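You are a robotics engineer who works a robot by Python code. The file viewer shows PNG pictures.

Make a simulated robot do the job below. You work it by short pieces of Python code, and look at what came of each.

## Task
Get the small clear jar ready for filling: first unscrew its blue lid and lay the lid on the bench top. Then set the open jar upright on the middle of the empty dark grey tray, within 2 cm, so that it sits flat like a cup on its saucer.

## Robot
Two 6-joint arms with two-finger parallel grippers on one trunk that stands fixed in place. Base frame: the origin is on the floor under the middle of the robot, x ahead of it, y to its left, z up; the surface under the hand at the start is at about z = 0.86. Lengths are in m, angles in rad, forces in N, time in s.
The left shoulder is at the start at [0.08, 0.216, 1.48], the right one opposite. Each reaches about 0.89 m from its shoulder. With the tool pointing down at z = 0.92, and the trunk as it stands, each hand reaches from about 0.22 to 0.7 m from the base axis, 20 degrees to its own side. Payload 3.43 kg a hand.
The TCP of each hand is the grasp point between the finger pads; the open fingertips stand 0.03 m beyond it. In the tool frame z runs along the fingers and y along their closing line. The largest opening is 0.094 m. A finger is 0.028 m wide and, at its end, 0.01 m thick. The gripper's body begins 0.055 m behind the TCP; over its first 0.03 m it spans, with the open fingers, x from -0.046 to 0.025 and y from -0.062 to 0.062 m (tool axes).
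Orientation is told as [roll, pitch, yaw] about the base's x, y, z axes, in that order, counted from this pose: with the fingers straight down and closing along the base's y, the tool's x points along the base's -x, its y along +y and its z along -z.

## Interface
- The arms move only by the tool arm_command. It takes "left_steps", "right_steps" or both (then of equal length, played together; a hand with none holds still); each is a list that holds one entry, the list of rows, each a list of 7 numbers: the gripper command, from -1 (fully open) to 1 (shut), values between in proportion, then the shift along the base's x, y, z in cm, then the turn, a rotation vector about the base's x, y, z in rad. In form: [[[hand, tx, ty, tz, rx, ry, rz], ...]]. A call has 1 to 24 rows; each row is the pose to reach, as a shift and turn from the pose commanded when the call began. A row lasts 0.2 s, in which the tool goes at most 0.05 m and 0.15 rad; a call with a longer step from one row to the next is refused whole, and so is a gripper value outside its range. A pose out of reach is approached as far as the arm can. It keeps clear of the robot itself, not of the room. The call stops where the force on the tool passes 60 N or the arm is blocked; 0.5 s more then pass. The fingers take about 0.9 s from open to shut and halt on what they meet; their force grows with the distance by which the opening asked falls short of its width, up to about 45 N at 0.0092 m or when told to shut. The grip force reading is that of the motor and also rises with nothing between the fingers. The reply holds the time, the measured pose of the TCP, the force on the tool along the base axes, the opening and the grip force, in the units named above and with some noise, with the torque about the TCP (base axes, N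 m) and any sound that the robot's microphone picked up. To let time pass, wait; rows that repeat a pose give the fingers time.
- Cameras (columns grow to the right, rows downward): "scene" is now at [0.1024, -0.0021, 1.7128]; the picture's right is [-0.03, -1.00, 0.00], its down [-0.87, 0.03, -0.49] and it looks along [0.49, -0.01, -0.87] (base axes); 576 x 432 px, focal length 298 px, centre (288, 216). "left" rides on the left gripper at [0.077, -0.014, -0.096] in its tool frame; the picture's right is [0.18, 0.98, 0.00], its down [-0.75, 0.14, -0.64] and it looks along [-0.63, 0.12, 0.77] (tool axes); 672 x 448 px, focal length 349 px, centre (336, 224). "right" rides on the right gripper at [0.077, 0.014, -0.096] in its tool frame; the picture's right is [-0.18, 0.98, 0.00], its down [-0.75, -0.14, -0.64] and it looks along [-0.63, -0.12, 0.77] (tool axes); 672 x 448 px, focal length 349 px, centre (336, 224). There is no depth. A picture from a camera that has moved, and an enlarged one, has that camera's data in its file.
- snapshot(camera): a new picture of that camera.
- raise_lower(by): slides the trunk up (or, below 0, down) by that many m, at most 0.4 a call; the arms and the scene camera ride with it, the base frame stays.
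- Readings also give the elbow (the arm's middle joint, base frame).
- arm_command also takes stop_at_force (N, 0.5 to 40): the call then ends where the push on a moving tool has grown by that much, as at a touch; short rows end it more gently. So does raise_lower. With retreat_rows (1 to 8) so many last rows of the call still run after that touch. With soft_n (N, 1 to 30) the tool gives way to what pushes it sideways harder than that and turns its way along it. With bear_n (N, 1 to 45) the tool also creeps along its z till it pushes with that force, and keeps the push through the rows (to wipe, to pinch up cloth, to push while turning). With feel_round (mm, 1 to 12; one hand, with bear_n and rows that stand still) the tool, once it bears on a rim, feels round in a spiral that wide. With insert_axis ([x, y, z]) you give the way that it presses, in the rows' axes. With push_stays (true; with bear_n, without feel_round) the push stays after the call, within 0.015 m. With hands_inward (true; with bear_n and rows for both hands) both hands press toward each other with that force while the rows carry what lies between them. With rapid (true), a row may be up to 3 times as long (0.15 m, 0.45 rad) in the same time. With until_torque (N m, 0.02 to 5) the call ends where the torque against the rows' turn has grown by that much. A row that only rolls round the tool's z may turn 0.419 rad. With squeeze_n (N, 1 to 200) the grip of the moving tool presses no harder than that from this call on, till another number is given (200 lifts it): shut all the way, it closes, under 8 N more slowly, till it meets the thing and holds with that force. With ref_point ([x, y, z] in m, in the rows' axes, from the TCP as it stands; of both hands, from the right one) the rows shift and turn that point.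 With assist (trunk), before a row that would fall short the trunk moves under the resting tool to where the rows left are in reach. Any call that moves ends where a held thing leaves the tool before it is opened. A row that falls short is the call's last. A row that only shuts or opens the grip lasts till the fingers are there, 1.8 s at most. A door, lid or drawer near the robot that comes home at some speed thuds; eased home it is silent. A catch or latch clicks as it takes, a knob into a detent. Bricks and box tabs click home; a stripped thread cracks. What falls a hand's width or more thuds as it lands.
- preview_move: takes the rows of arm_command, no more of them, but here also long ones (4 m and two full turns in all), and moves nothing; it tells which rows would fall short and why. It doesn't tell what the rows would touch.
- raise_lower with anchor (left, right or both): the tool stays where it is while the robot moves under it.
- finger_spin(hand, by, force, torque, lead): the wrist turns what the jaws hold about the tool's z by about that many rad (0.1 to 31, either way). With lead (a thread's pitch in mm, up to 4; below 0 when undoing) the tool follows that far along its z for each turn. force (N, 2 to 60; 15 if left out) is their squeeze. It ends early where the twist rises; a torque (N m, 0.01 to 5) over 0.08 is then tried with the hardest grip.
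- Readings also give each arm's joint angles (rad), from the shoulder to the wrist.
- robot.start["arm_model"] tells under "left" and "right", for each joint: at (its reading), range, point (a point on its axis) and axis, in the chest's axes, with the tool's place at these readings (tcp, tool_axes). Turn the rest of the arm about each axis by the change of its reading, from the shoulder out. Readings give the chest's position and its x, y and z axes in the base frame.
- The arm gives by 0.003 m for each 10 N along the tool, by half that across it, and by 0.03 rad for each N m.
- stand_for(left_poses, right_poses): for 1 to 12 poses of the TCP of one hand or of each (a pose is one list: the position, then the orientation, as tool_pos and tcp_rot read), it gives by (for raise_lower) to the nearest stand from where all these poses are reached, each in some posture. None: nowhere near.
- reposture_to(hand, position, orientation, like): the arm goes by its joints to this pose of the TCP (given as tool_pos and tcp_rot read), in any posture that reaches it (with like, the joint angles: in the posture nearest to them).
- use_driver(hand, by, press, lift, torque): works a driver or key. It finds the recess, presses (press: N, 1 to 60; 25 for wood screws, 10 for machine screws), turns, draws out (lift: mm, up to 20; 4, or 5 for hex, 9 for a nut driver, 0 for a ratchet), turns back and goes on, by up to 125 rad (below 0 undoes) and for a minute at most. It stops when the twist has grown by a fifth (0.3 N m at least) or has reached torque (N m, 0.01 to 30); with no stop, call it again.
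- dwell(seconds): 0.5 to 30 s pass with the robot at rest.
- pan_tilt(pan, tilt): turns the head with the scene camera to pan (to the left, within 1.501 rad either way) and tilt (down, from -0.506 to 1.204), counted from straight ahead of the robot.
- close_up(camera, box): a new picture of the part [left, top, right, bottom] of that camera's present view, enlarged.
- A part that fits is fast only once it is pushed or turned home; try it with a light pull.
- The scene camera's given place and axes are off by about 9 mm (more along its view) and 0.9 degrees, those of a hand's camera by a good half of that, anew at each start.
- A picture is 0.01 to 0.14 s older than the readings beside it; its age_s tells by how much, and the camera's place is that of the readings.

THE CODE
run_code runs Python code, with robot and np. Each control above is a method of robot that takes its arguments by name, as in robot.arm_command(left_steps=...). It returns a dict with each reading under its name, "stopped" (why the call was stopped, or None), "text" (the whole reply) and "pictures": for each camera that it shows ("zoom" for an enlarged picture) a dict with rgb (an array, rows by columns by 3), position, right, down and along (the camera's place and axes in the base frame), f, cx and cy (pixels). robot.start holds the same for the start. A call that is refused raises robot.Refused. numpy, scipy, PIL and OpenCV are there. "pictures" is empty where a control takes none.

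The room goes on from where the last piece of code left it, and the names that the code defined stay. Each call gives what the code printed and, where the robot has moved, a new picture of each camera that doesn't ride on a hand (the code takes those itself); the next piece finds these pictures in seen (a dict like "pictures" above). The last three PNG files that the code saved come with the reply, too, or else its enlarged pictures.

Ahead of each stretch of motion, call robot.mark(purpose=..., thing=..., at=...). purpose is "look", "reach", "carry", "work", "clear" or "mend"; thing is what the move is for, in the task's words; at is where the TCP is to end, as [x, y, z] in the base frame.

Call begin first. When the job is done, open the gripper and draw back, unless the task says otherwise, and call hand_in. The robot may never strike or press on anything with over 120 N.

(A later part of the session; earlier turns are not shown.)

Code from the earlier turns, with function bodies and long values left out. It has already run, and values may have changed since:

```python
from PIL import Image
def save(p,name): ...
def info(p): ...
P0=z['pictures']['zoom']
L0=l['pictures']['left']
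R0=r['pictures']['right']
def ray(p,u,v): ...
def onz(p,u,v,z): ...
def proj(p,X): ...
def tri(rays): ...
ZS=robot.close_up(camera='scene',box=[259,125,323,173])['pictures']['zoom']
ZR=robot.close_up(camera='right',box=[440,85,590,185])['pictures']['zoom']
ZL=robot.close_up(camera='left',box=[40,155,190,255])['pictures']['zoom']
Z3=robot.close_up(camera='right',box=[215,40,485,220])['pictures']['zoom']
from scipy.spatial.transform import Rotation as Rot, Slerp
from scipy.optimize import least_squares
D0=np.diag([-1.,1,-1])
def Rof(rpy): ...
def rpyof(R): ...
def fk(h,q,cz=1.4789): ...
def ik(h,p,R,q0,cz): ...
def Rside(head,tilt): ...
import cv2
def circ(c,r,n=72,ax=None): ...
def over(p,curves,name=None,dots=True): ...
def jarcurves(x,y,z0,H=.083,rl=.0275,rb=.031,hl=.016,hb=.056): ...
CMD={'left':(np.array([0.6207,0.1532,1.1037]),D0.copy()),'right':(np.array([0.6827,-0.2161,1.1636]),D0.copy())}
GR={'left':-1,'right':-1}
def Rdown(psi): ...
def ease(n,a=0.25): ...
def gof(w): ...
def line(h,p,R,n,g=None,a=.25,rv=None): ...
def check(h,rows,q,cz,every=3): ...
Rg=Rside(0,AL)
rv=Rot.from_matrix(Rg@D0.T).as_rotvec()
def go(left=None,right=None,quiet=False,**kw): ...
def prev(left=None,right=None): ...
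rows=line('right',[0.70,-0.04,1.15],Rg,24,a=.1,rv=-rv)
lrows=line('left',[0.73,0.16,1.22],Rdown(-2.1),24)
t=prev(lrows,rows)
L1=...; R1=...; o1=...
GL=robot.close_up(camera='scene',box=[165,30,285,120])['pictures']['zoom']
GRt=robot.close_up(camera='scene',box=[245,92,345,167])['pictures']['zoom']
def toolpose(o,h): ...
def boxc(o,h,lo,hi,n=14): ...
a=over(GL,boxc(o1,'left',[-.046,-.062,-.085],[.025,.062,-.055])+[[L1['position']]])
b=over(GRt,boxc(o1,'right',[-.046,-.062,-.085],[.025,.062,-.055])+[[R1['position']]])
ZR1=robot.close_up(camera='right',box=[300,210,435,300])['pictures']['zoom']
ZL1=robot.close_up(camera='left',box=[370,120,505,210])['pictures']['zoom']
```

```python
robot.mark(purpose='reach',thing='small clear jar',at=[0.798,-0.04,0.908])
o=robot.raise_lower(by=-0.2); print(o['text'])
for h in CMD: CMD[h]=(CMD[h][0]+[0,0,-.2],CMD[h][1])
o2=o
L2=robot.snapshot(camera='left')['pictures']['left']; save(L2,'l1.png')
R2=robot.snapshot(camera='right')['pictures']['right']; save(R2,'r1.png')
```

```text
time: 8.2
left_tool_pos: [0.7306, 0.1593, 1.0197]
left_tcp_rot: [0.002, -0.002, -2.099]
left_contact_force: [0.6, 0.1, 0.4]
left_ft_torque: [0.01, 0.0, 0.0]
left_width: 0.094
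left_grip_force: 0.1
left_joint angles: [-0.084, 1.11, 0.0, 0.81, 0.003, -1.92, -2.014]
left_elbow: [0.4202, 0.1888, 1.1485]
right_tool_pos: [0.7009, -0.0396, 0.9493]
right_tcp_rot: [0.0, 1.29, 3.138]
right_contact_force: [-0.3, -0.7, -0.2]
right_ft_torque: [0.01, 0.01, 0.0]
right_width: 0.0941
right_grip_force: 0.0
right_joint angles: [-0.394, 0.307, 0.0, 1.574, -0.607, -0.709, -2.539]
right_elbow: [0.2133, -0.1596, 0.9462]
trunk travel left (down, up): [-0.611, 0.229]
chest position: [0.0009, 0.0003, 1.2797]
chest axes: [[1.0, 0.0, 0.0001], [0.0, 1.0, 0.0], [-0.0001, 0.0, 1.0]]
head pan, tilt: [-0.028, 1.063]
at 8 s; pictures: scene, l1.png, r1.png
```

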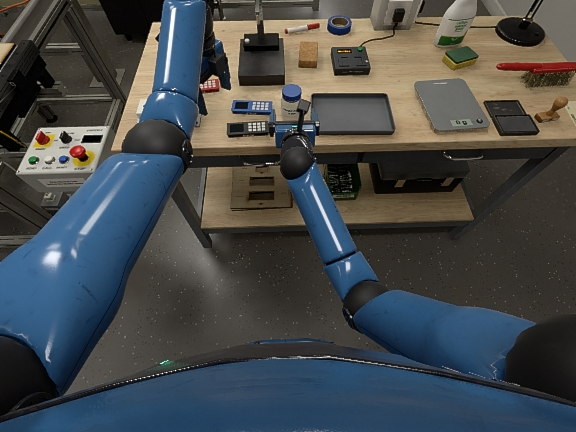

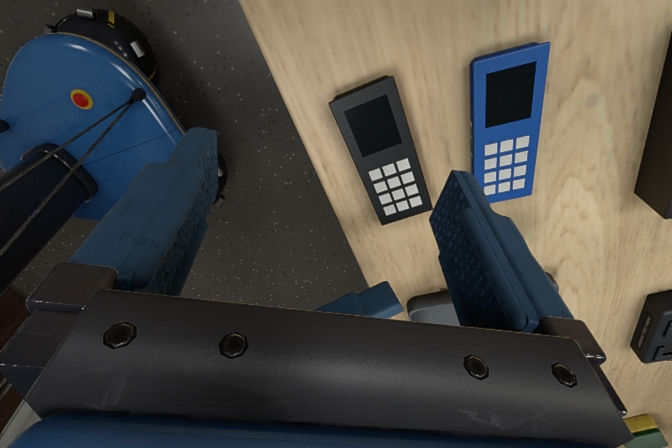

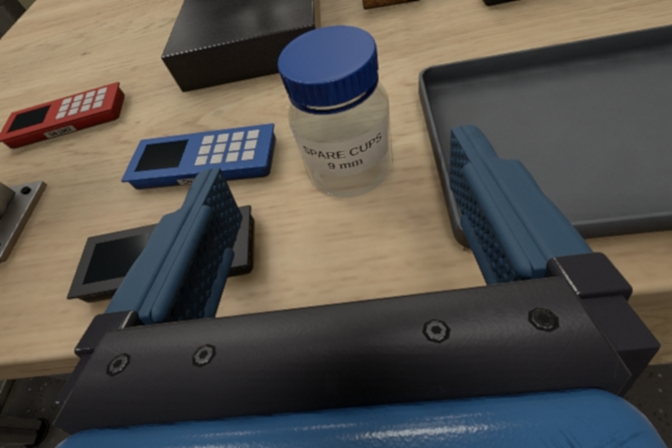

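```python
S2=seen['scene']
ZR2=robot.close_up(camera='right',box=[195,15,480,205])['pictures']['zoom']; save(ZR2,'zr.png')
ZS2=robot.close_up(camera='scene',box=[220,45,404,183])['pictures']['zoom']; save(ZS2,'zs.png')
def blobs(p,box,thr=None):
    im=np.asarray(p['rgb']).astype(np.float32); l,t,r,b=box
    c=cv2.resize(im[t:b,l:r],None,fx=4,fy=4,interpolation=cv2.INTER_CUBIC)
    g=c[:,:,0]; 
    thr=thr or (np.percentile(g,15)+np.percentile(g,85))/2+10
    n,lab,st,ce=cv2.connectedComponentsWithStats((g>thr).astype(np.uint8),connectivity=4)
    out=[]
    for i in range(1,n):
        x,y,w,h,a=st[i]
        if x==0 or y==0 or x+w==g.shape[1] or y+h==g.shape[0] or a<100: continue
        out.append([(ce[i][0]+.5)/4+l,(ce[i][1]+.5)/4+t,a])
    return np.array(out)
views={'L0':(L0,'left'),'L1':(L1,'left'),'L2':(L2,'left'),'R0':(R0,'right'),'R1':(R1,'right'),'R2':(R2,'right'),'P0':(P0,'scene'),'ZS2':(ZS2,'scene')}
bx={('L0','blue'):(203,210,248,248),('L1','blue'):(424,55,464,108),('L2','blue'):(478,131,534,200),('R0','blue'):(556,115,614,150),('R1','blue'):(272,246,320,279),('R2','blue'):(190,125,264,170),('P0','blue'):(118,202,170,233),
('L1','black'):(350,72,395,124),('L2','black'):(364,154,426,220),('R0','black'):(583,29,651,80),('P0','black'):(107,262,161,294)}
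B={}
for k,b in bx.items():
    B[k]=blobs(views[k[0]][0],b); print(k,len(B[k]),B[k][:,2])
```

```text
('L0', 'blue') 10 [207. 718. 723. 709. 703. 684. 679. 661. 662. 640.]
('L1', 'blue') 12 [998. 978. 973. 948. 954. 902. 914. 901. 876. 857. 830. 836.]
('L2', 'blue') 12 [2148. 2111. 2061. 1958. 1925. 1864. 1816. 1794. 1772. 1656. 1650. 1578.]
('R0', 'blue') 12 [899. 884. 896. 881. 841. 839. 836. 850. 812. 801. 792. 722.]
('R1', 'blue') 12 [692. 702. 681. 683. 697. 744. 696. 714. 743. 751. 717. 716.]
('R2', 'blue') 12 [1314. 1272. 1232. 1214. 1388. 1341. 1318. 1305. 1495. 1453. 1426. 1406.]
('P0', 'blue') 12 [744. 745. 762. 752. 760. 750. 767. 759. 752. 772. 764. 786.]
('L1', 'black') 12 [984. 944. 934. 924. 890. 896. 865. 847. 831. 811. 806. 794.]
('L2', 'black') 12 [1968. 1899. 1823. 1813. 1742. 1697. 1676. 1631. 1568. 1567. 1502. 1448.]
('R0', 'black') 12 [1440. 1451. 1422. 1418. 1365. 1367. 1336. 1326. 1312. 1282. 1281. 1261.]
('P0', 'black') 12 [876. 874. 847. 849. 879. 873. 868. 861. 894. 889. 904. 924.]
at 8 s; pictures: zr.png, zs.png
```

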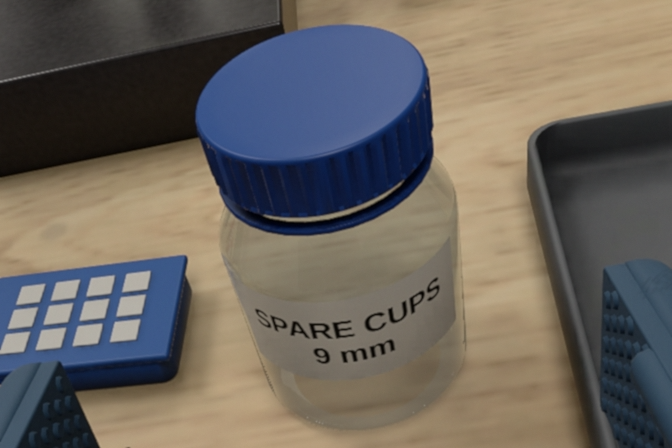

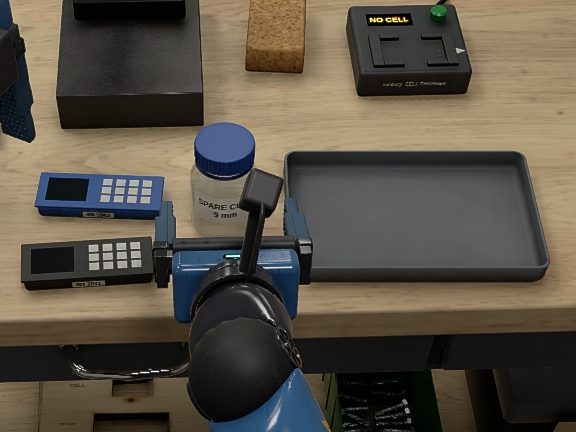

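```python
B[('ZS2','blue')]=blobs(ZS2,(97,175,157,206)); B[('ZS2','black')]=blobs(ZS2,(85,239,146,274)); print(len(B[('ZS2','blue')]),len(B[('ZS2','black')]))
obs=[] # (name, pic, cam, u, v, sigma)
for (vn,ph),b in B.items():
    p,c=views[vn]; b=b[b[:,2]>400]
    W=np.array([onz(p,u,v,.875) for u,v,_ in b])
    order=np.argsort(-W[:,1])
    for ci in range(len(b)//3):
        ids=order[3*ci:3*ci+3]; ids=ids[np.argsort(W[ids,0])]
        for ri,i in enumerate(ids): obs.append((f'{ph}{ci}{ri}',p,c,b[i,0],b[i,1],1.0))
obs+= [('lid',ZS,'scene',289,143,3),('lid',ZR,'right',412,321,4),('lid',ZR1,'right',328,152,4),('lid',ZR2,'right',311,88,4),('lid',ZS2,'scene',225,143,1.5),
 ('nine',ZS,'scene',268,303,2),('nine',ZR,'right',373,96,2),('nine',ZR1,'right',326,404,2),('nine',ZR2,'right',322,356,1.5),('nine',ZS2,'scene',215,216,1),
 ('S',ZS,'scene',348,270,2),('S',ZR,'right',246,165,2),('S',ZR1,'right',462,333,2),('S',ZR2,'right',433,289,1.5),
 ('S0',ZS,'scene',233,273,2),('S0',ZR1,'right',255,358,2),('S0',ZR2,'right',264,318,1.5),('S0',ZL1,'left',240,181,2),
 ('C',ZS,'scene',307,286,2),('C',ZR,'right',319,122,2),('C',ZR1,'right',393,378,2),('C',ZR2,'right',373,324,1.5),('C',ZL,'left',312,160,2)]
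def corr(p,c,cal=None):
    cal=CAL if cal is None else cal
    M=np.c_[p['right'],p['down'],p['along']]; k=cal[c]
    M2=M@Rot.from_rotvec(k[3:]).as_matrix()
    q=dict(p); q.update(position=np.array(p['position'])+M@k[:3],right=M2[:,0],down=M2[:,1],along=M2[:,2]); return q
def bundle(obs):
    names=sorted({o[0] for o in obs}); X0=np.array([tri([ray(o[1],o[3],o[4]) for o in obs if o[0]==n])[0] for n in names])
    cams=['left','right','scene']; sg=np.r_[[.003]*3,[.005]*3,[.003]*3,[.005]*3,[.006]*3,[.01]*3]
    ni=np.array([names.index(o[0]) for o in obs]); ci=np.array([cams.index(o[2]) for o in obs])
    M=np.array([np.c_[o[1]['right'],o[1]['down'],o[1]['along']] for o in obs]); Pp=np.array([o[1]['position'] for o in obs])
    F=np.array([o[1]['f'] for o in obs]); U=np.array([[o[3]-o[1]['cx'],o[4]-o[1]['cy']] for o in obs]); S=np.array([o[5] for o in obs])
    def f(x):
        k=x[:18].reshape(3,6); X=x[18:].reshape(-1,3); Rk=Rot.from_rotvec(k[:,3:]).as_matrix()
        d=np.einsum('nij,ni->nj',M,X[ni]-Pp)-k[ci,:3]; d=np.einsum('nij,ni->nj',Rk[ci],d)
        return np.r_[((F[:,None]*d[:,:2]/d[:,2:]-U)/S[:,None]).ravel(),x[:18]/sg]
    s=least_squares(f,np.r_[np.zeros(18),X0.ravel()],x_scale=1e-3)
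    print('rms',np.sqrt(np.mean(s.fun**2)),np.abs(s.fun).max())
    return dict(zip(cams,s.x[:18].reshape(3,6))),dict(zip(names,s.x[18:].reshape(-1,3)))
CAL,PT=bundle(obs); print(CAL); print({k:v for k,v in PT.items() if k in('lid','nine','S','S0','C','blue00','blue32','black00','black32')})
c=PT['lid']
cur=[circ([c[0],c[1],.86],.0315),circ([c[0],c[1],.917],.0315),circ(c,.027),circ(c-[0,0,.015],.027)]
ims=[over(corr(p,k),cur) for p,k in ((ZR2,'right'),(ZR1,'right'),(ZL1,'left'),(ZR,'right'))]
Image.fromarray(np.vstack([np.hstack(ims[:2]),np.hstack(ims[2:])])).save('o.png')
```

```text
12 12
rms 0.2502114147265354 1.6692829181475473
{'left': array([-0.0004, -0.005 ,  0.0021, -0.0007,  0.0083,  0.0059]), 'right': array([-0.0005, -0.0017, -0.0026, -0.0013,  0.0013,  0.003 ]), 'scene': array([ 0.0038,  0.0022,  0.0043, -0.0036,  0.0027,  0.0043])}
{'C': array([ 0.7801, -0.0467,  0.9023]), 'S': array([ 0.7876, -0.0628,  0.9032]), 'S0': array([ 0.7874, -0.0181,  0.9036]), 'black00': array([0.7395, 0.0823, 0.8736]), 'black32': array([0.7645, 0.0446, 0.8738]), 'blue00': array([0.8283, 0.074 , 0.8738]), 'blue32': array([0.8477, 0.0332, 0.8739]), 'lid': array([ 0.8086, -0.0409,  0.95  ]), 'nine': array([ 0.7797, -0.0315,  0.8939])}
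at 8 s; pictures: o.png
```

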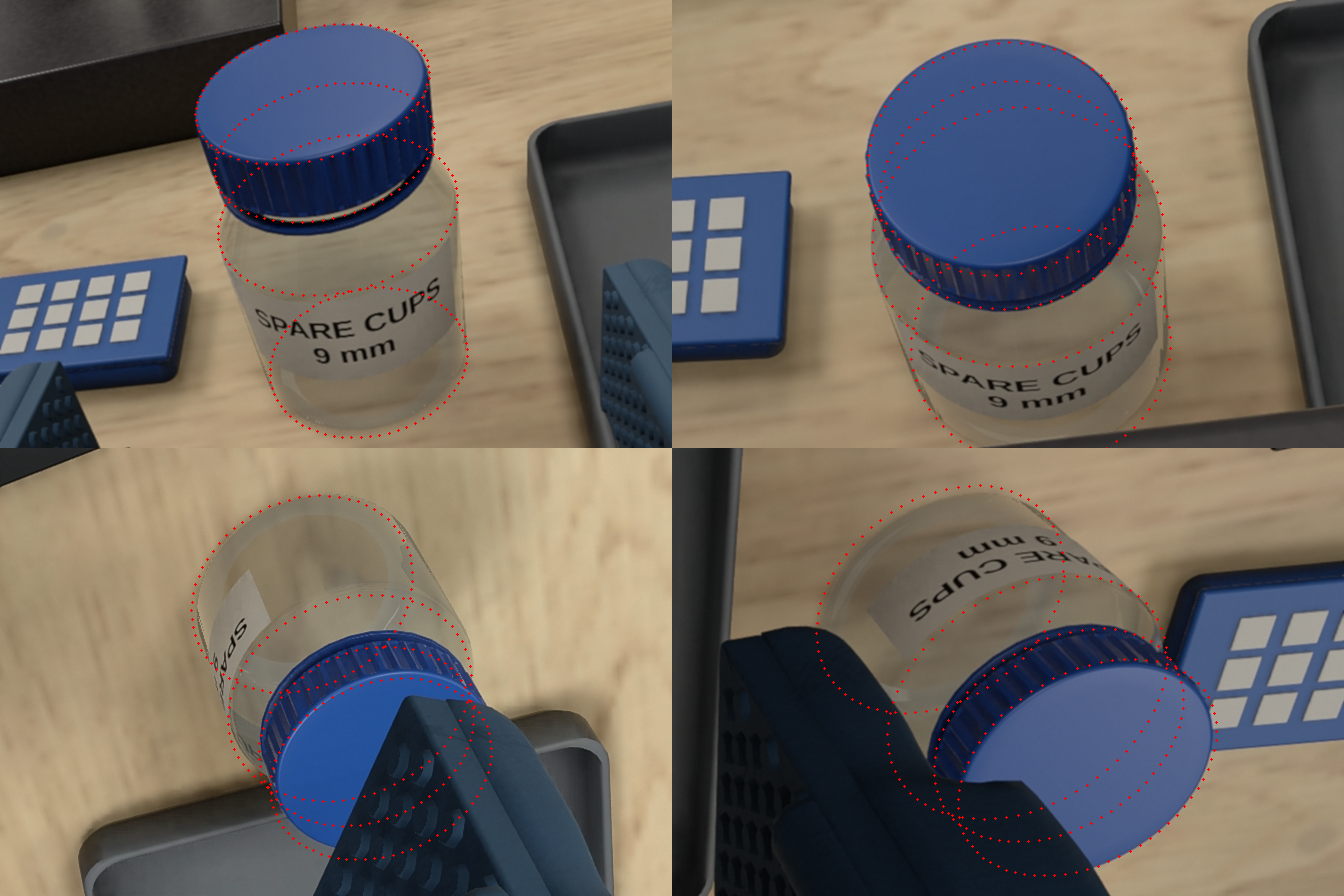

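```python
GL=robot.close_up(camera='scene',box=[180,42,260,102])['pictures']['zoom']
GRt=robot.close_up(camera='scene',box=[262,92,332,145])['pictures']['zoom']
import itertools
def cambox(p,w,h,d0,d1,n=10):
    M=np.c_[p['right'],p['down'],p['along']]; out=[]
    C=[np.array(c) for c in itertools.product((-w/2,w/2),(-h/2,h/2),(-d1,-d0))]
    for a in C:
        for b in C:
            if (a!=b).sum()==1 and a.sum()<b.sum(): out.append([np.array(p['position'])+M@(a+(b-a)*s) for s in np.linspace(0,1,n)])
    return out
def tips(o,h,w=.094):
    p,R=toolpose(o,h); return [[p+R@[x,s*w/2,.03] for x in np.linspace(-.008,.008,5)] for s in (1,-1)]
a=over(corr(GL,'scene'),cambox(L2,.028,.028,.003,.033)+tips(o2,'left'))
b=over(corr(GRt,'scene'),cambox(R2,.028,.028,.003,.033)+tips(o2,'right'))
Image.fromarray(np.hstack([a,b])).save('o.png')
a=over(corr(L2,'left'),tips(o2,'left')); b=over(corr(R2,'right'),tips(o2,'right'))
Image.fromarray(cv2.resize(np.vstack([a[100:230,150:550],b[100:230,150:550]]),None,fx=3,fy=3,interpolation=cv2.INTER_CUBIC)).save('o2.png')
q=corr(ZS2,'scene'); T=[onz(q,u,v,.878) for u,v in [(285,151),(527,151),(551,270),(290,272)]]; print(np.array(T),np.mean(T,0))
q=corr(Z3,'right'); T=[onz(q,u,v,.878) for u,v in [(45,141),(603,52),(584,371),(136,425)]]; print(np.array(T),np.mean(T,0))
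q=corr(L2,'left'); print([onz(q,u,v,.86) for u,v in [(238,0),(369,287)]],[onz(q,u,v,.872) for u,v in [(329,102),(395,77),(550,42),(471,59)]])
```

```text
[[ 0.8854 -0.1045  0.878 ]
 [ 0.8773 -0.346   0.878 ]
 [ 0.7164 -0.3363  0.878 ]
 [ 0.722  -0.0974  0.878 ]] [ 0.8003 -0.2211  0.878 ]
[[ 0.718  -0.3359  0.878 ]
 [ 0.7259 -0.0975  0.878 ]
 [ 0.8855 -0.1019  0.878 ]
 [ 0.876  -0.3447  0.878 ]] [ 0.8013 -0.22    0.878 ]
[array([0.6926, 0.2235, 0.86  ]), array([ 0.692 , -0.0667,  0.86  ])] [array([0.7246, 0.1496, 0.872 ]), array([0.7719, 0.1505, 0.872 ]), array([0.8689, 0.1381, 0.872 ]), array([0.8209, 0.1448, 0.872 ])]
at 8 s; pictures: o.png, o2.png
```

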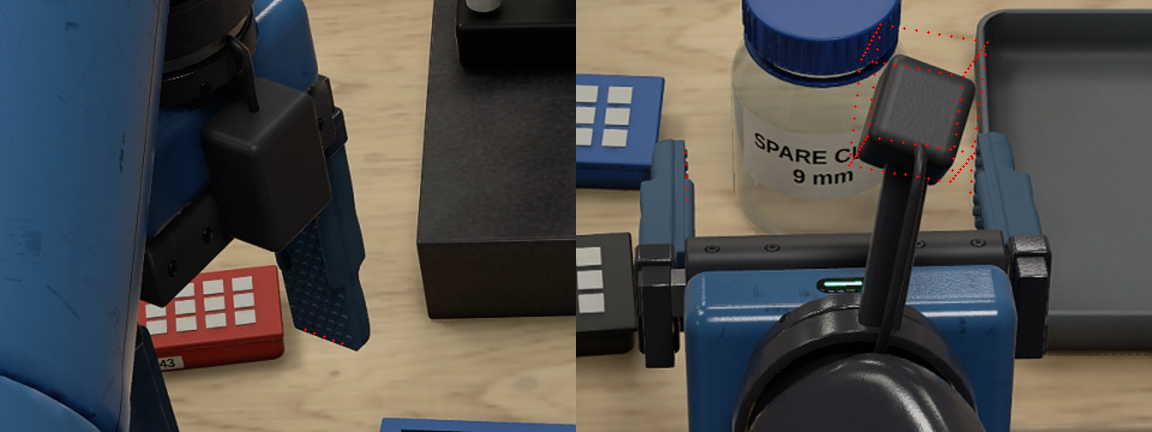

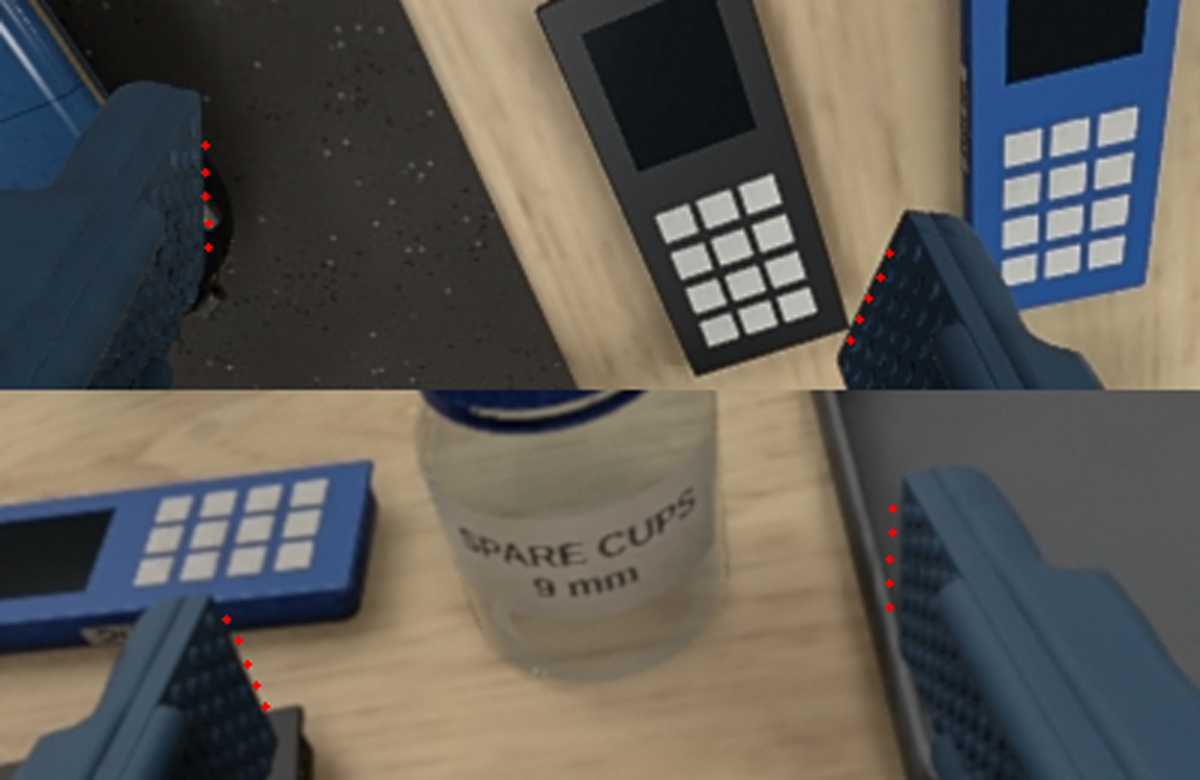

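```python
AL=np.radians(18); Rg=Rside(0,AL); JAR=np.array([0.809,-0.0405,0.904]); pg=JAR-0.015*Rg[:,2]; print(pg)
rows=line('right',pg,Rg,9,g=gof(.084),a=.35)
if 'every row' in prev(right=rows):
    robot.mark(purpose='reach',thing='small clear jar',at=pg.tolist())
    o=go(right=rows)
    R3=robot.snapshot(camera='right')['pictures']['right']
    c=np.array([.809,-.0405,.949])
    cur=[circ([c[0],c[1],.86],.0315),circ([c[0],c[1],.917],.0315),circ(c,.027),circ(c-[0,0,.015],.027)]
    over(corr(R3,'right'),cur,'r1.png')
```

```text
[ 0.7947 -0.0405  0.9086]
every row is in reach
time: 10.3
left_tool_pos: [0.7298, 0.1597, 1.0187]
left_tcp_rot: [0.002, -0.002, -2.099]
left_contact_force: [0.0, 0.5, 0.4]
left_ft_torque: [0.02, -0.03, -0.01]
left_width: 0.094
left_grip_force: 0.0
left_joint angles: [-0.084, 1.108, 0.0, 0.81, 0.003, -1.918, -2.014]
left_elbow: [0.4202, 0.1888, 1.1485]
right_tool_pos: [0.794, -0.0396, 0.9074]
right_tcp_rot: [-0.002, 1.261, 3.137]
right_contact_force: [-0.1, -0.8, -0.3]
right_ft_torque: [-0.03, -0.04, 0.0]
right_width: 0.0841
right_grip_force: 0.0
right_joint angles: [-0.328, 0.579, 0.0, 1.025, -0.747, -0.475, -2.347]
right_elbow: [0.2961, -0.1422, 0.9968]
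right joints allow a turn about the tool's z of: [5.411, -0.524]
trunk travel left (down, up): [-0.611, 0.229]
chest position: [0.0014, 0.0003, 1.2796]
chest axes: [[1.0, 0.0, -0.0004], [0.0, 1.0, 0.0], [0.0004, 0.0, 1.0]]
head pan, tilt: [-0.028, 1.063]
at 10 s; pictures: scene, r1.png
```

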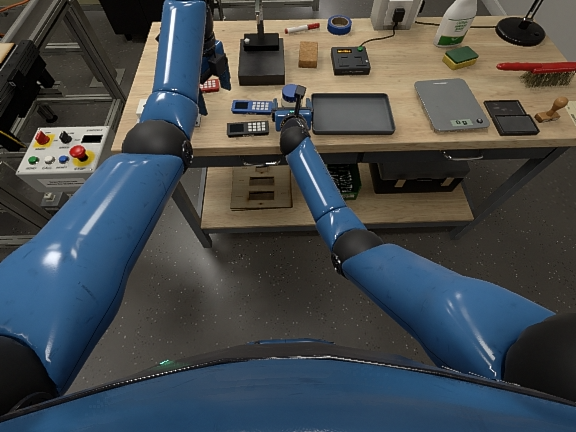

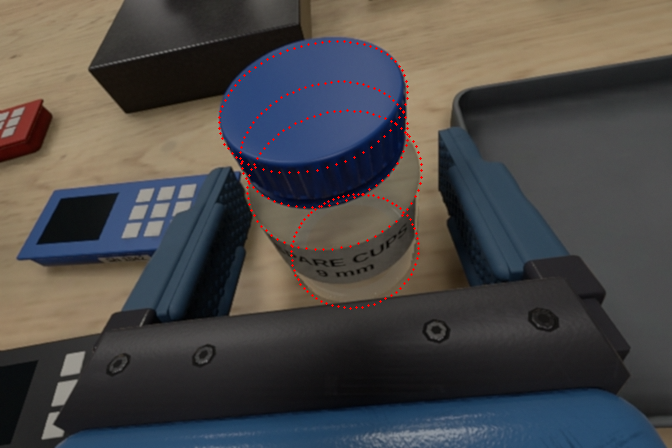

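```python
o=go(right=[[1,0,0,0,0,0,0]]); og=o
R4=robot.snapshot(camera='right')['pictures']['right']
over(corr(R4,'right'),cur,'r1.png')
ZR4=robot.close_up(camera='right',box=[165,20,465,220])['pictures']['zoom']; save(ZR4,'zr.png')
```

```text
time: 11.5
left_tool_pos: [0.7297, 0.1597, 1.0189]
left_tcp_rot: [0.002, -0.002, -2.099]
left_contact_force: [-0.8, -0.2, 0.1]
left_mean force: [-0.23, 0.01, -0.06]
left_ft_torque: [0.02, 0.01, 0.03]
left_width: 0.094
left_grip_force: 0.2
left_joint angles: [-0.084, 1.108, 0.0, 0.81, 0.003, -1.918, -2.014]
left_elbow: [0.4202, 0.1888, 1.1485]
right_tool_pos: [0.7943, -0.0397, 0.9075]
right_tcp_rot: [-0.002, 1.261, 3.137]
right_contact_force: [0.7, 0.0, 0.9]
right_mean force: [0.2, 0.1, 0.19]
right_ft_torque: [0.0, 0.0, -0.03]
right_width: 0.0629
right_grip_force: 45.2
right_joint angles: [-0.328, 0.581, 0.0, 1.023, -0.747, -0.475, -2.347]
right_elbow: [0.2983, -0.1457, 0.9975]
right joints allow a turn about the tool's z of: [5.411, -0.524]
trunk travel left (down, up): [-0.611, 0.229]
chest position: [0.0012, 0.0003, 1.2797]
chest axes: [[1.0, 0.0, -0.0002], [0.0, 1.0, 0.0], [0.0002, 0.0, 1.0]]
head pan, tilt: [-0.028, 1.063]
at 12 s; pictures: scene, r1.png, zr.png
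```

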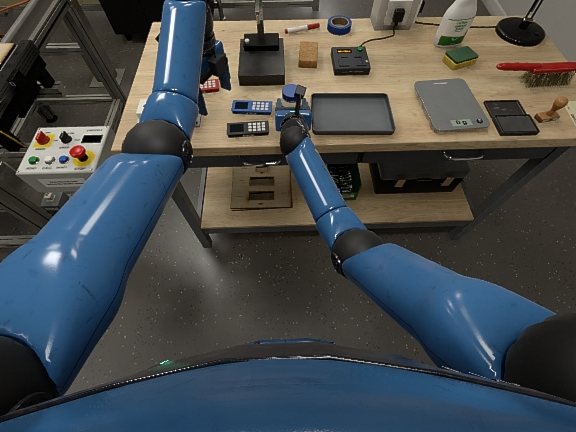

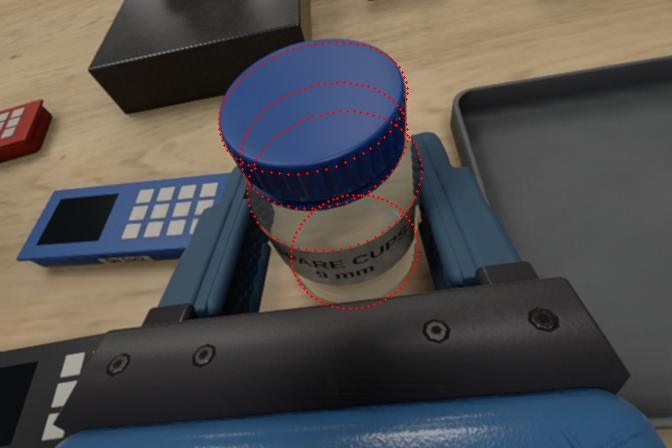

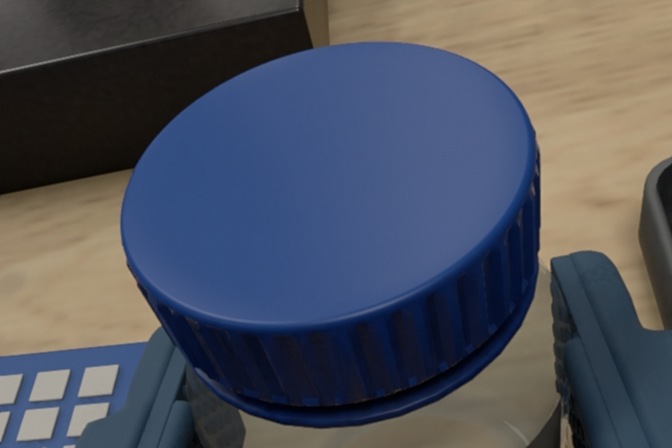

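```python
pG,RG=toolpose(og,'right')
LID_T=RG.T@(np.array([.809,-.0400,.9485])-pG); AX_T=RG.T@[0,0,1.]; BOT_T=RG.T@(np.array([.809,-.04,.86])-pG); print(LID_T,AX_T,BOT_T)
def bez(h,ctrl,R,n,g=None,a=.3,rv=None):
    p0,R0_=CMD[h]; P=np.array([p0]+[np.array(c,float) for c in ctrl])
    if rv is None: rv=Rot.from_matrix(R@R0_.T).as_rotvec()
    g=GR[h] if g is None else g
    def b(t):
        Q=P.copy()
        while len(Q)>1: Q=Q[:-1]*(1-t)+Q[1:]*t
        return Q[0]
    return [[g,*(100*(b(s)-p0)),*(s*rv)] for s in ease(n,a)]
p0=CMD['right'][0]; pu=p0+[-.111,.04,.025]
rows=bez('right',[p0+[0,0,.025],p0+[-.04,.005,.025],pu],Rg,14)
lrows=line('left',[.698,0.0,1.022],Rdown(-3.15),14,g=gof(.074))
check('right',rows,og['right_joint angles'],1.2797,7); check('left',lrows,og['left_joint angles'],1.2797,7)
if 'every row' in prev(lrows,rows):
    robot.mark(purpose='carry',thing='small clear jar',at=pu.tolist())
    o=go(lrows,rows); o5=o
    R5=robot.snapshot(camera='right')['pictures']['right']; L5=robot.snapshot(camera='left')['pictures']['left']
    p,R=toolpose(o,'right'); c=p+R@LID_T; print('lid',c,'axis',R@AX_T)
    cur=[circ(c,.027),circ(c-[0,0,.015],.027)]
    over(corr(R5,'right'),cur+tips(o,'left',o['left_width']),'r1.png'); over(corr(L5,'left'),cur,'l1.png')
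    Z1=robot.close_up(camera='scene',box=[210,50,350,155])['pictures']['zoom']; save(Z1,'z1.png')
```

```text
[0.0435 0.0002 0.0015] [ 0.9524 -0.0006 -0.3049] [-0.0408  0.0003  0.0285]
6 [-0.3547  0.4944  0.      1.2403 -0.6323 -0.5929 -2.4815] 0.0 [[0.271, -0.145, 0.979], [0.571, -0.034, 0.994]]
13 [-0.4839  0.3122  0.      1.5333 -0.6992 -0.758  -2.4321] 0.0 [[0.209, -0.147, 0.946], [0.489, -0.0, 0.997]]
6 [-0.2106  1.0943  0.      0.8433  0.0001 -1.9377 -2.4143] 0.0 [[0.411, 0.145, 1.147], [0.714, 0.08, 1.226]]
13 [-0.3355  1.1249  0.      0.7823  0.0002 -1.9074 -2.8144] 0.0 [[0.403, 0.103, 1.157], [0.698, 0.0, 1.227]]
every row is in reach
time: 14.8
left_tool_pos: [0.6974, -0.0009, 1.0203]
left_tcp_rot: [-0.004, -0.002, 3.136]
left_contact_force: [-0.4, 0.0, 0.1]
left_ft_torque: [0.02, 0.0, 0.03]
left_width: 0.0738
left_grip_force: 0.1
left_joint angles: [-0.337, 1.121, 0.0, 0.789, 0.0, -1.911, -2.81]
left_elbow: [0.4024, 0.1034, 1.1552]
right_tool_pos: [0.6839, -0.0006, 0.9331]
right_tcp_rot: [-0.001, 1.258, 3.134]
right_contact_force: [0.6, 0.1, -0.7]
right_ft_torque: [-0.01, 0.02, -0.01]
right_width: 0.0629
right_grip_force: 45.0
right_joint angles: [-0.487, 0.311, 0.0, 1.532, -0.71, -0.761, -2.421]
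right_elbow: [0.2111, -0.1474, 0.9488]
left joints allow a turn about the tool's z of: [0.175, -5.76]
right joints allow a turn about the tool's z of: [5.411, -0.524]
trunk travel left (down, up): [-0.611, 0.229]
chest position: [0.0014, 0.0002, 1.2796]
chest axes: [[1.0, 0.0, -0.0004], [0.0, 1.0, 0.0001], [0.0004, -0.0001, 1.0]]
head pan, tilt: [-0.028, 1.063]
lid [ 0.6987 -0.0009  0.9741] axis [0.003  0.0003 1.    ]
at 15 s; pictures: scene, r1.png, l1.png, z1.png
```

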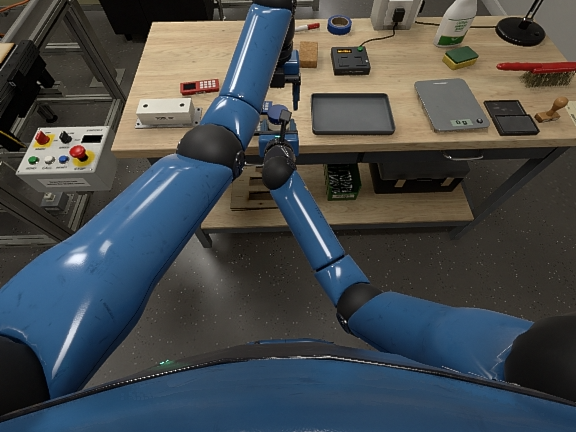

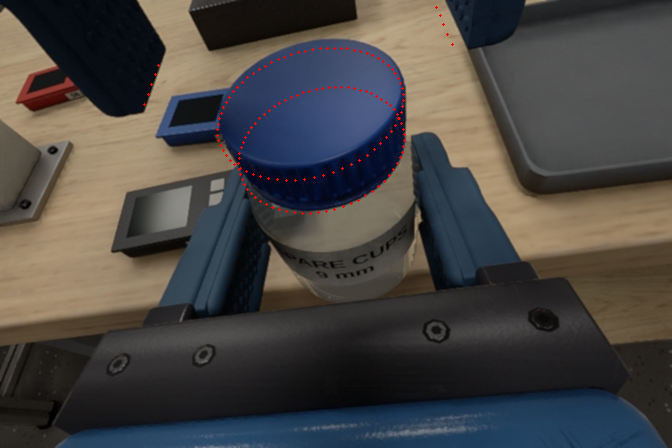

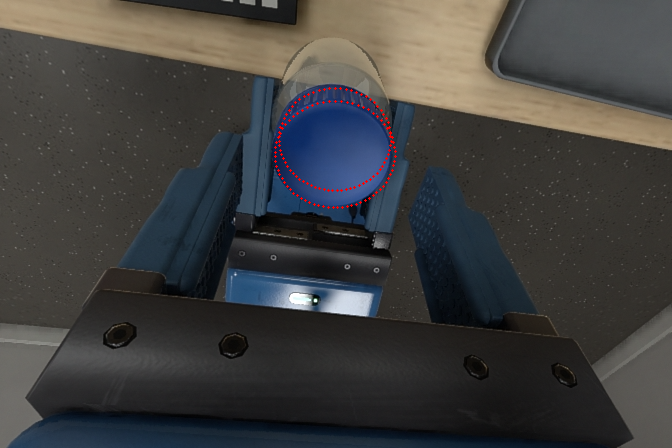

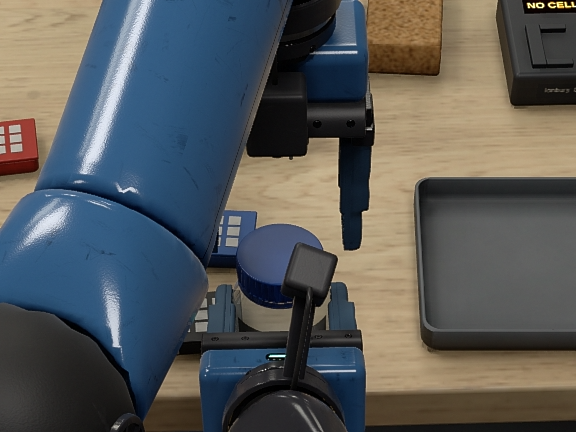

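```python
ZL5=robot.close_up(camera='left',box=[180,30,480,230])['pictures']['zoom']
def tips2(o,h,w):
    p,R=toolpose(o,h); return [[p+R@[x,s*w/2,.03] for x in np.linspace(-.014,.014,5)] for s in (1,-1)]
p,R=toolpose(o5,'right'); c=p+R@LID_T
cur=[circ(c,.0262),circ(c-[0,0,.014],.0267)]
over(corr(ZL5,'left'),cur+tips2(o5,'left',.074)+tips2(o5,'right',.063),'l1.png')
im=over(corr(R5,'right'),cur+tips2(o5,'left',.074)+tips2(o5,'right',.063))
Image.fromarray(cv2.resize(im[:260,80:560],None,fx=2.5,fy=2.5,interpolation=cv2.INTER_CUBIC)).save('r1.png')
pl,Rl=toolpose(o5,'left')
q=corr(R5,'right')
print([onz(q,u,v,pl[2]-.03) for u,v in [(165,50),(139,114),(471,48)]],pl)
```

```text
[array([0.7127, 0.0356, 0.9903]), array([0.6864, 0.0367, 0.9903]), array([ 0.6861, -0.041 ,  0.9903])] [ 0.6974 -0.0009  1.0203]
at 15 s; pictures: l1.png, r1.png
```

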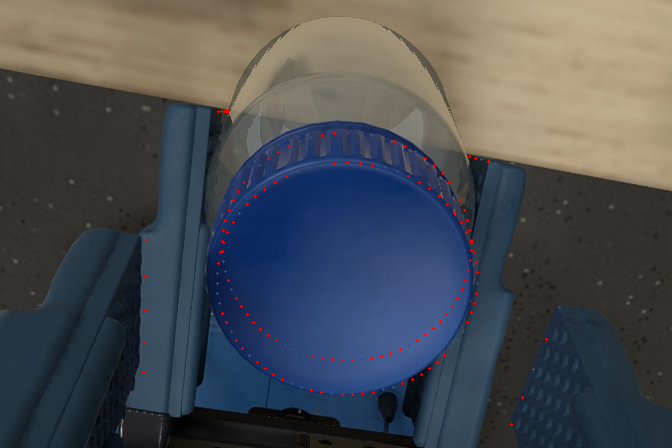

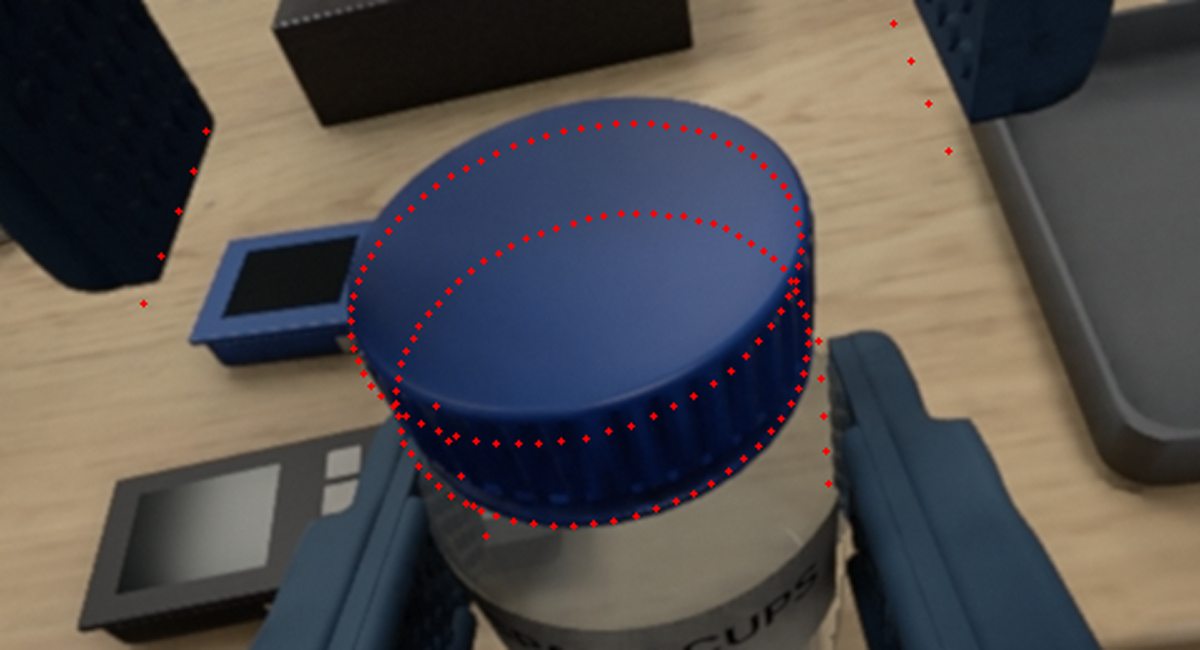

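```python
pl=CMD['left'][0]+[.0013,.0005,-.028]
robot.mark(purpose='reach',thing='blue lid',at=pl.tolist())
lrows=line('left',pl,CMD['left'][1],4,a=.4); lrows+=[[1]+lrows[-1][1:]]
o=go(lrows); o6=o
R6=robot.snapshot(camera='right')['pictures']['right']; L6=robot.snapshot(camera='left')['pictures']['left']; save(R6,'r1.png'); save(L6,'l1.png')
TURN=5.6
trows=[[1,0,0,s*TURN/(2*np.pi)*0.3,0,0,s*TURN] for s in ease(20,.25)]
print(np.diff([r[6] for r in trows]).max()); prev(trows)
```

```text
time: 17.5
left_tool_pos: [0.699, -0.0011, 0.9931]
left_tcp_rot: [-0.001, -0.003, 3.136]
left_contact_force: [-0.6, 1.1, -0.4]
left_ft_torque: [0.02, -0.05, 0.01]
left_width: 0.0534
left_grip_force: 45.3
left_joint angles: [-0.335, 1.103, 0.0, 0.738, 0.0, -1.847, -2.81]
left_elbow: [0.3996, 0.1032, 1.1503]
right_tool_pos: [0.6845, 0.0002, 0.9323]
right_tcp_rot: [-0.003, 1.256, 3.133]
right_contact_force: [1.5, 0.2, 1.5]
right_ft_torque: [0.02, 0.05, -0.01]
right_width: 0.0629
right_grip_force: 45.2
right_joint angles: [-0.487, 0.312, 0.0, 1.532, -0.707, -0.761, -2.423]
right_elbow: [0.2114, -0.1476, 0.9472]
left joints allow a turn about the tool's z of: [0.175, -5.76]
trunk travel left (down, up): [-0.611, 0.229]
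chest position: [0.0014, 0.0003, 1.2796]
chest axes: [[1.0, 0.0, -0.0004], [0.0, 1.0, 0.0], [0.0004, 0.0, 1.0]]
head pan, tilt: [-0.028, 1.063]
0.3733333333333335
every row is in reach
at 18 s; pictures: scene, r1.png, l1.png
```

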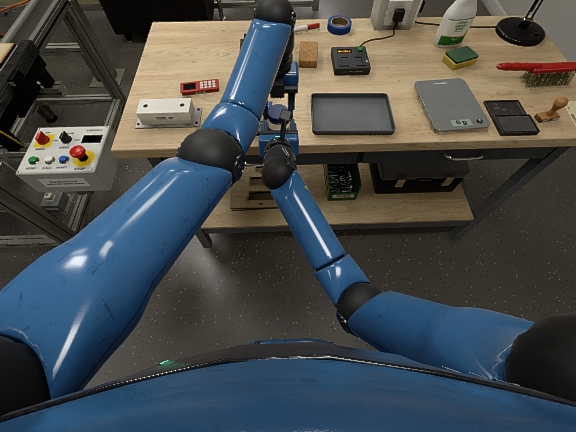

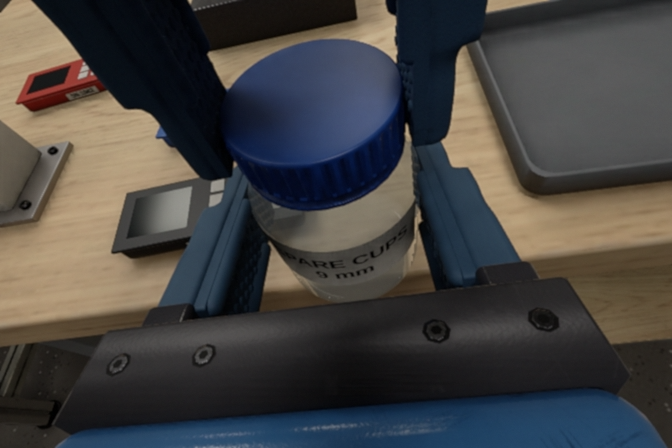

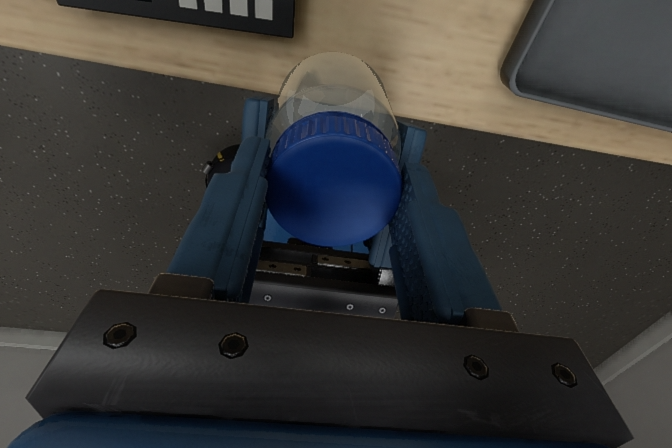

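```python
robot.mark(purpose='work',thing='blue lid',at=(CMD['left'][0]+[0,0,.003]).tolist())
T1=2.2
trows=[[1,0,0,s*T1/(2*np.pi)*0.3,0,0,s*T1] for s in ease(9,.3)]
o=go(trows); o7=o
R7=robot.snapshot(camera='right')['pictures']['right']; L7=robot.snapshot(camera='left')['pictures']['left']; save(R7,'r1.png'); save(L7,'l1.png')
Z1=robot.close_up(camera='scene',box=[210,50,350,155])['pictures']['zoom']; save(Z1,'z1.png')
```

```text
time: 19.7
left_tool_pos: [0.6987, 0.0014, 0.9948]
left_tcp_rot: [-0.003, -0.005, -0.946]
left_contact_force: [2.1, -1.8, 0.1]
left_ft_torque: [-0.01, -0.03, -0.07]
left_width: 0.0534
left_grip_force: 44.6
left_joint angles: [-0.335, 1.094, 0.0, 0.761, 0.003, -1.854, -0.611]
left_elbow: [0.4025, 0.105, 1.1476]
right_tool_pos: [0.6835, -0.0, 0.9321]
right_tcp_rot: [0.006, 1.258, -3.141]
right_contact_force: [-2.1, 1.2, 0.8]
right_ft_torque: [-0.08, -0.09, 0.08]
right_width: 0.0629
right_grip_force: 44.8
right_joint angles: [-0.487, 0.311, 0.0, 1.534, -0.71, -0.757, -2.423]
right_elbow: [0.2074, -0.1482, 0.9454]
left joints allow a turn about the tool's z of: [2.269, -3.491]
trunk travel left (down, up): [-0.611, 0.229]
chest position: [0.0013, 0.0003, 1.2796]
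chest axes: [[1.0, 0.0, -0.0003], [0.0, 1.0, 0.0], [0.0003, 0.0, 1.0]]
head pan, tilt: [-0.028, 1.063]
at 20 s; pictures: scene, r1.png, l1.png, z1.png
```

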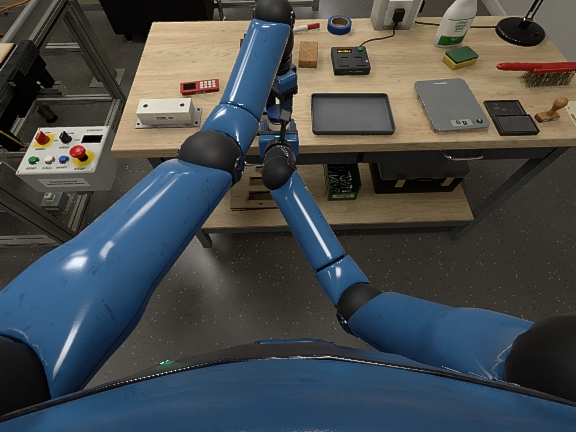

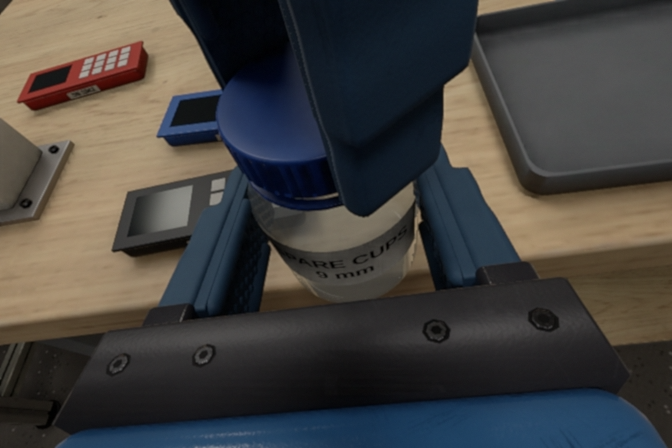

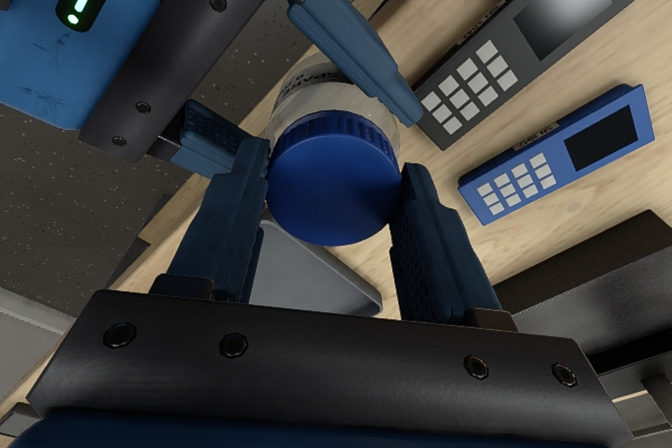

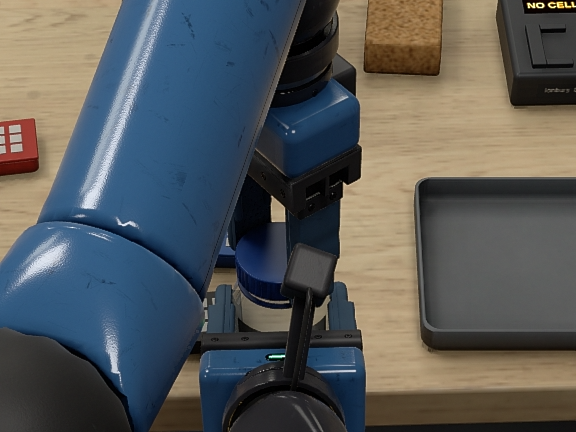

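```python
T2=3.45
trows=[[1,0,0,s*(T2/(2*np.pi)*0.3+0.18),0,0,s*T2] for s in ease(12,.25)]
if 'every row' in prev(trows):
    o=go(trows); o8=o
    R8=robot.snapshot(camera='right')['pictures']['right']; L8=robot.snapshot(camera='left')['pictures']['left']; save(R8,'r1.png'); save(L8,'l1.png')
    Z1=robot.close_up(camera='right',box=[165,60,465,260])['pictures']['zoom']; save(Z1,'z1.png')
    F=[robot.snapshot(camera='left') for _ in range(6)]
    print(F[0].keys())
    if 'left_contact_force' in F[0]: print([np.mean([f[h+'_contact_force'] for f in F],0) for h in ('left','right')],F[-1]['time'])
```

```text
every row is in reach
time: 22.5
left_tool_pos: [0.6989, -0.001, 0.9979]
left_tcp_rot: [0.002, -0.003, 2.503]
left_contact_force: [-0.6, 0.1, -0.6]
left_ft_torque: [0.01, -0.01, 0.02]
left_width: 0.0534
left_grip_force: 45.2
left_joint angles: [-0.335, 1.103, 0.0, 0.756, 0.0, -1.861, 2.838]
left_elbow: [0.4015, 0.1063, 1.1495]
right_tool_pos: [0.684, -0.0003, 0.9319]
right_tcp_rot: [-0.003, 1.257, 3.135]
right_contact_force: [0.0, -0.1, 0.9]
right_ft_torque: [0.02, 0.02, 0.0]
right_width: 0.0629
right_grip_force: 45.4
right_joint angles: [-0.487, 0.312, 0.0, 1.532, -0.71, -0.759, -2.421]
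right_elbow: [0.2074, -0.1482, 0.9454]
left joints allow a turn about the tool's z of: [5.76, -0.175]
trunk travel left (down, up): [-0.611, 0.229]
chest position: [0.0013, 0.0003, 1.2797]
chest axes: [[1.0, 0.0, -0.0003], [0.0, 1.0, 0.0], [0.0003, 0.0, 1.0]]
head pan, tilt: [-0.028, 1.063]
dict_keys(['stopped', 'text', 'taken', 'pictures'])
at 22 s; pictures: scene, r1.png, l1.png, z1.png
```

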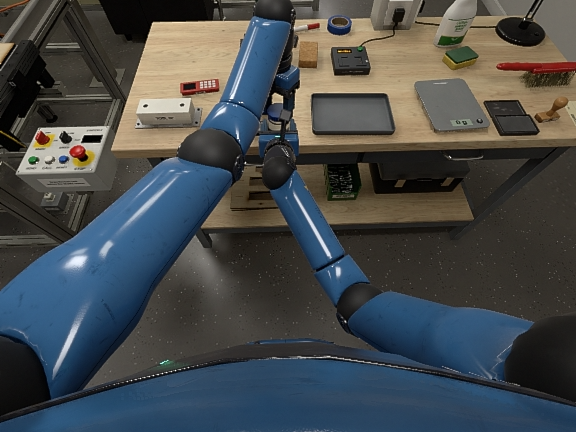

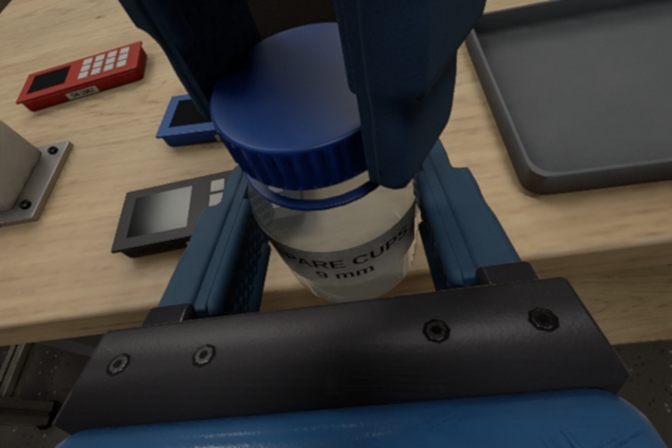

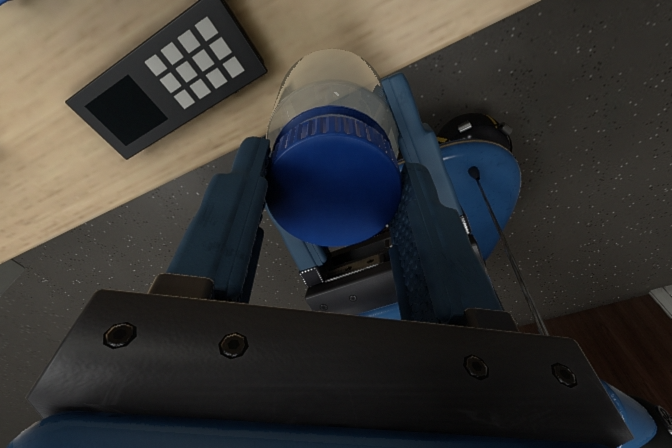

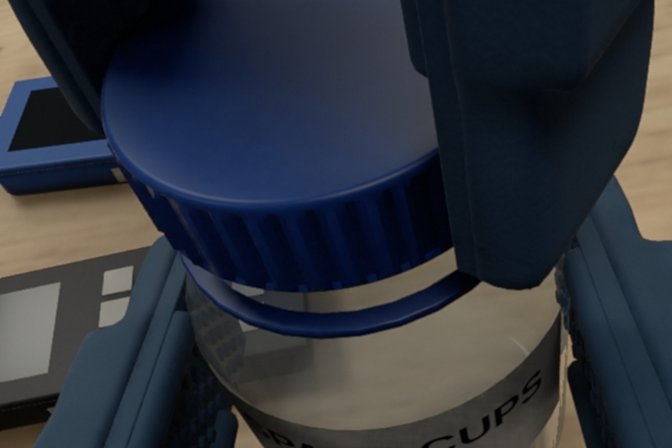

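```python
pl=CMD['left'][0]+[0,0,.024]
robot.mark(purpose='work',thing='blue lid',at=pl.tolist())
o=go(line('left',pl,CMD['left'][1],5,a=0),stop_at_force=6); o9=o
R9=robot.snapshot(camera='right')['pictures']['right']; L9=robot.snapshot(camera='left')['pictures']['left']; save(R9,'r1.png'); save(L9,'l1.png')
```

```text
time: 24.0
left_tool_pos: [0.698, 0.0004, 1.0227]
left_tcp_rot: [0.002, -0.001, 2.502]
left_contact_force: [-0.1, 0.2, 0.1]
left_ft_torque: [0.03, -0.01, 0.01]
left_width: 0.0534
left_grip_force: 45.3
left_joint angles: [-0.335, 1.129, 0.0, 0.778, 0.0, -1.909, 2.836]
left_elbow: [0.4037, 0.1024, 1.16]
right_tool_pos: [0.684, -0.0003, 0.9318]
right_tcp_rot: [-0.003, 1.257, 3.135]
right_contact_force: [-0.1, -0.1, -0.2]
right_ft_torque: [0.02, 0.01, -0.01]
right_width: 0.0629
right_grip_force: 45.1
right_joint angles: [-0.487, 0.312, 0.0, 1.532, -0.71, -0.759, -2.421]
right_elbow: [0.2074, -0.1482, 0.9454]
left joints allow a turn about the tool's z of: [5.76, -0.175]
trunk travel left (down, up): [-0.611, 0.229]
chest position: [0.0013, 0.0003, 1.2796]
chest axes: [[1.0, 0.0, -0.0003], [0.0, 1.0, 0.0], [0.0003, 0.0, 1.0]]
head pan, tilt: [-0.028, 1.063]
at 24 s; pictures: scene, r1.png, l1.png
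```

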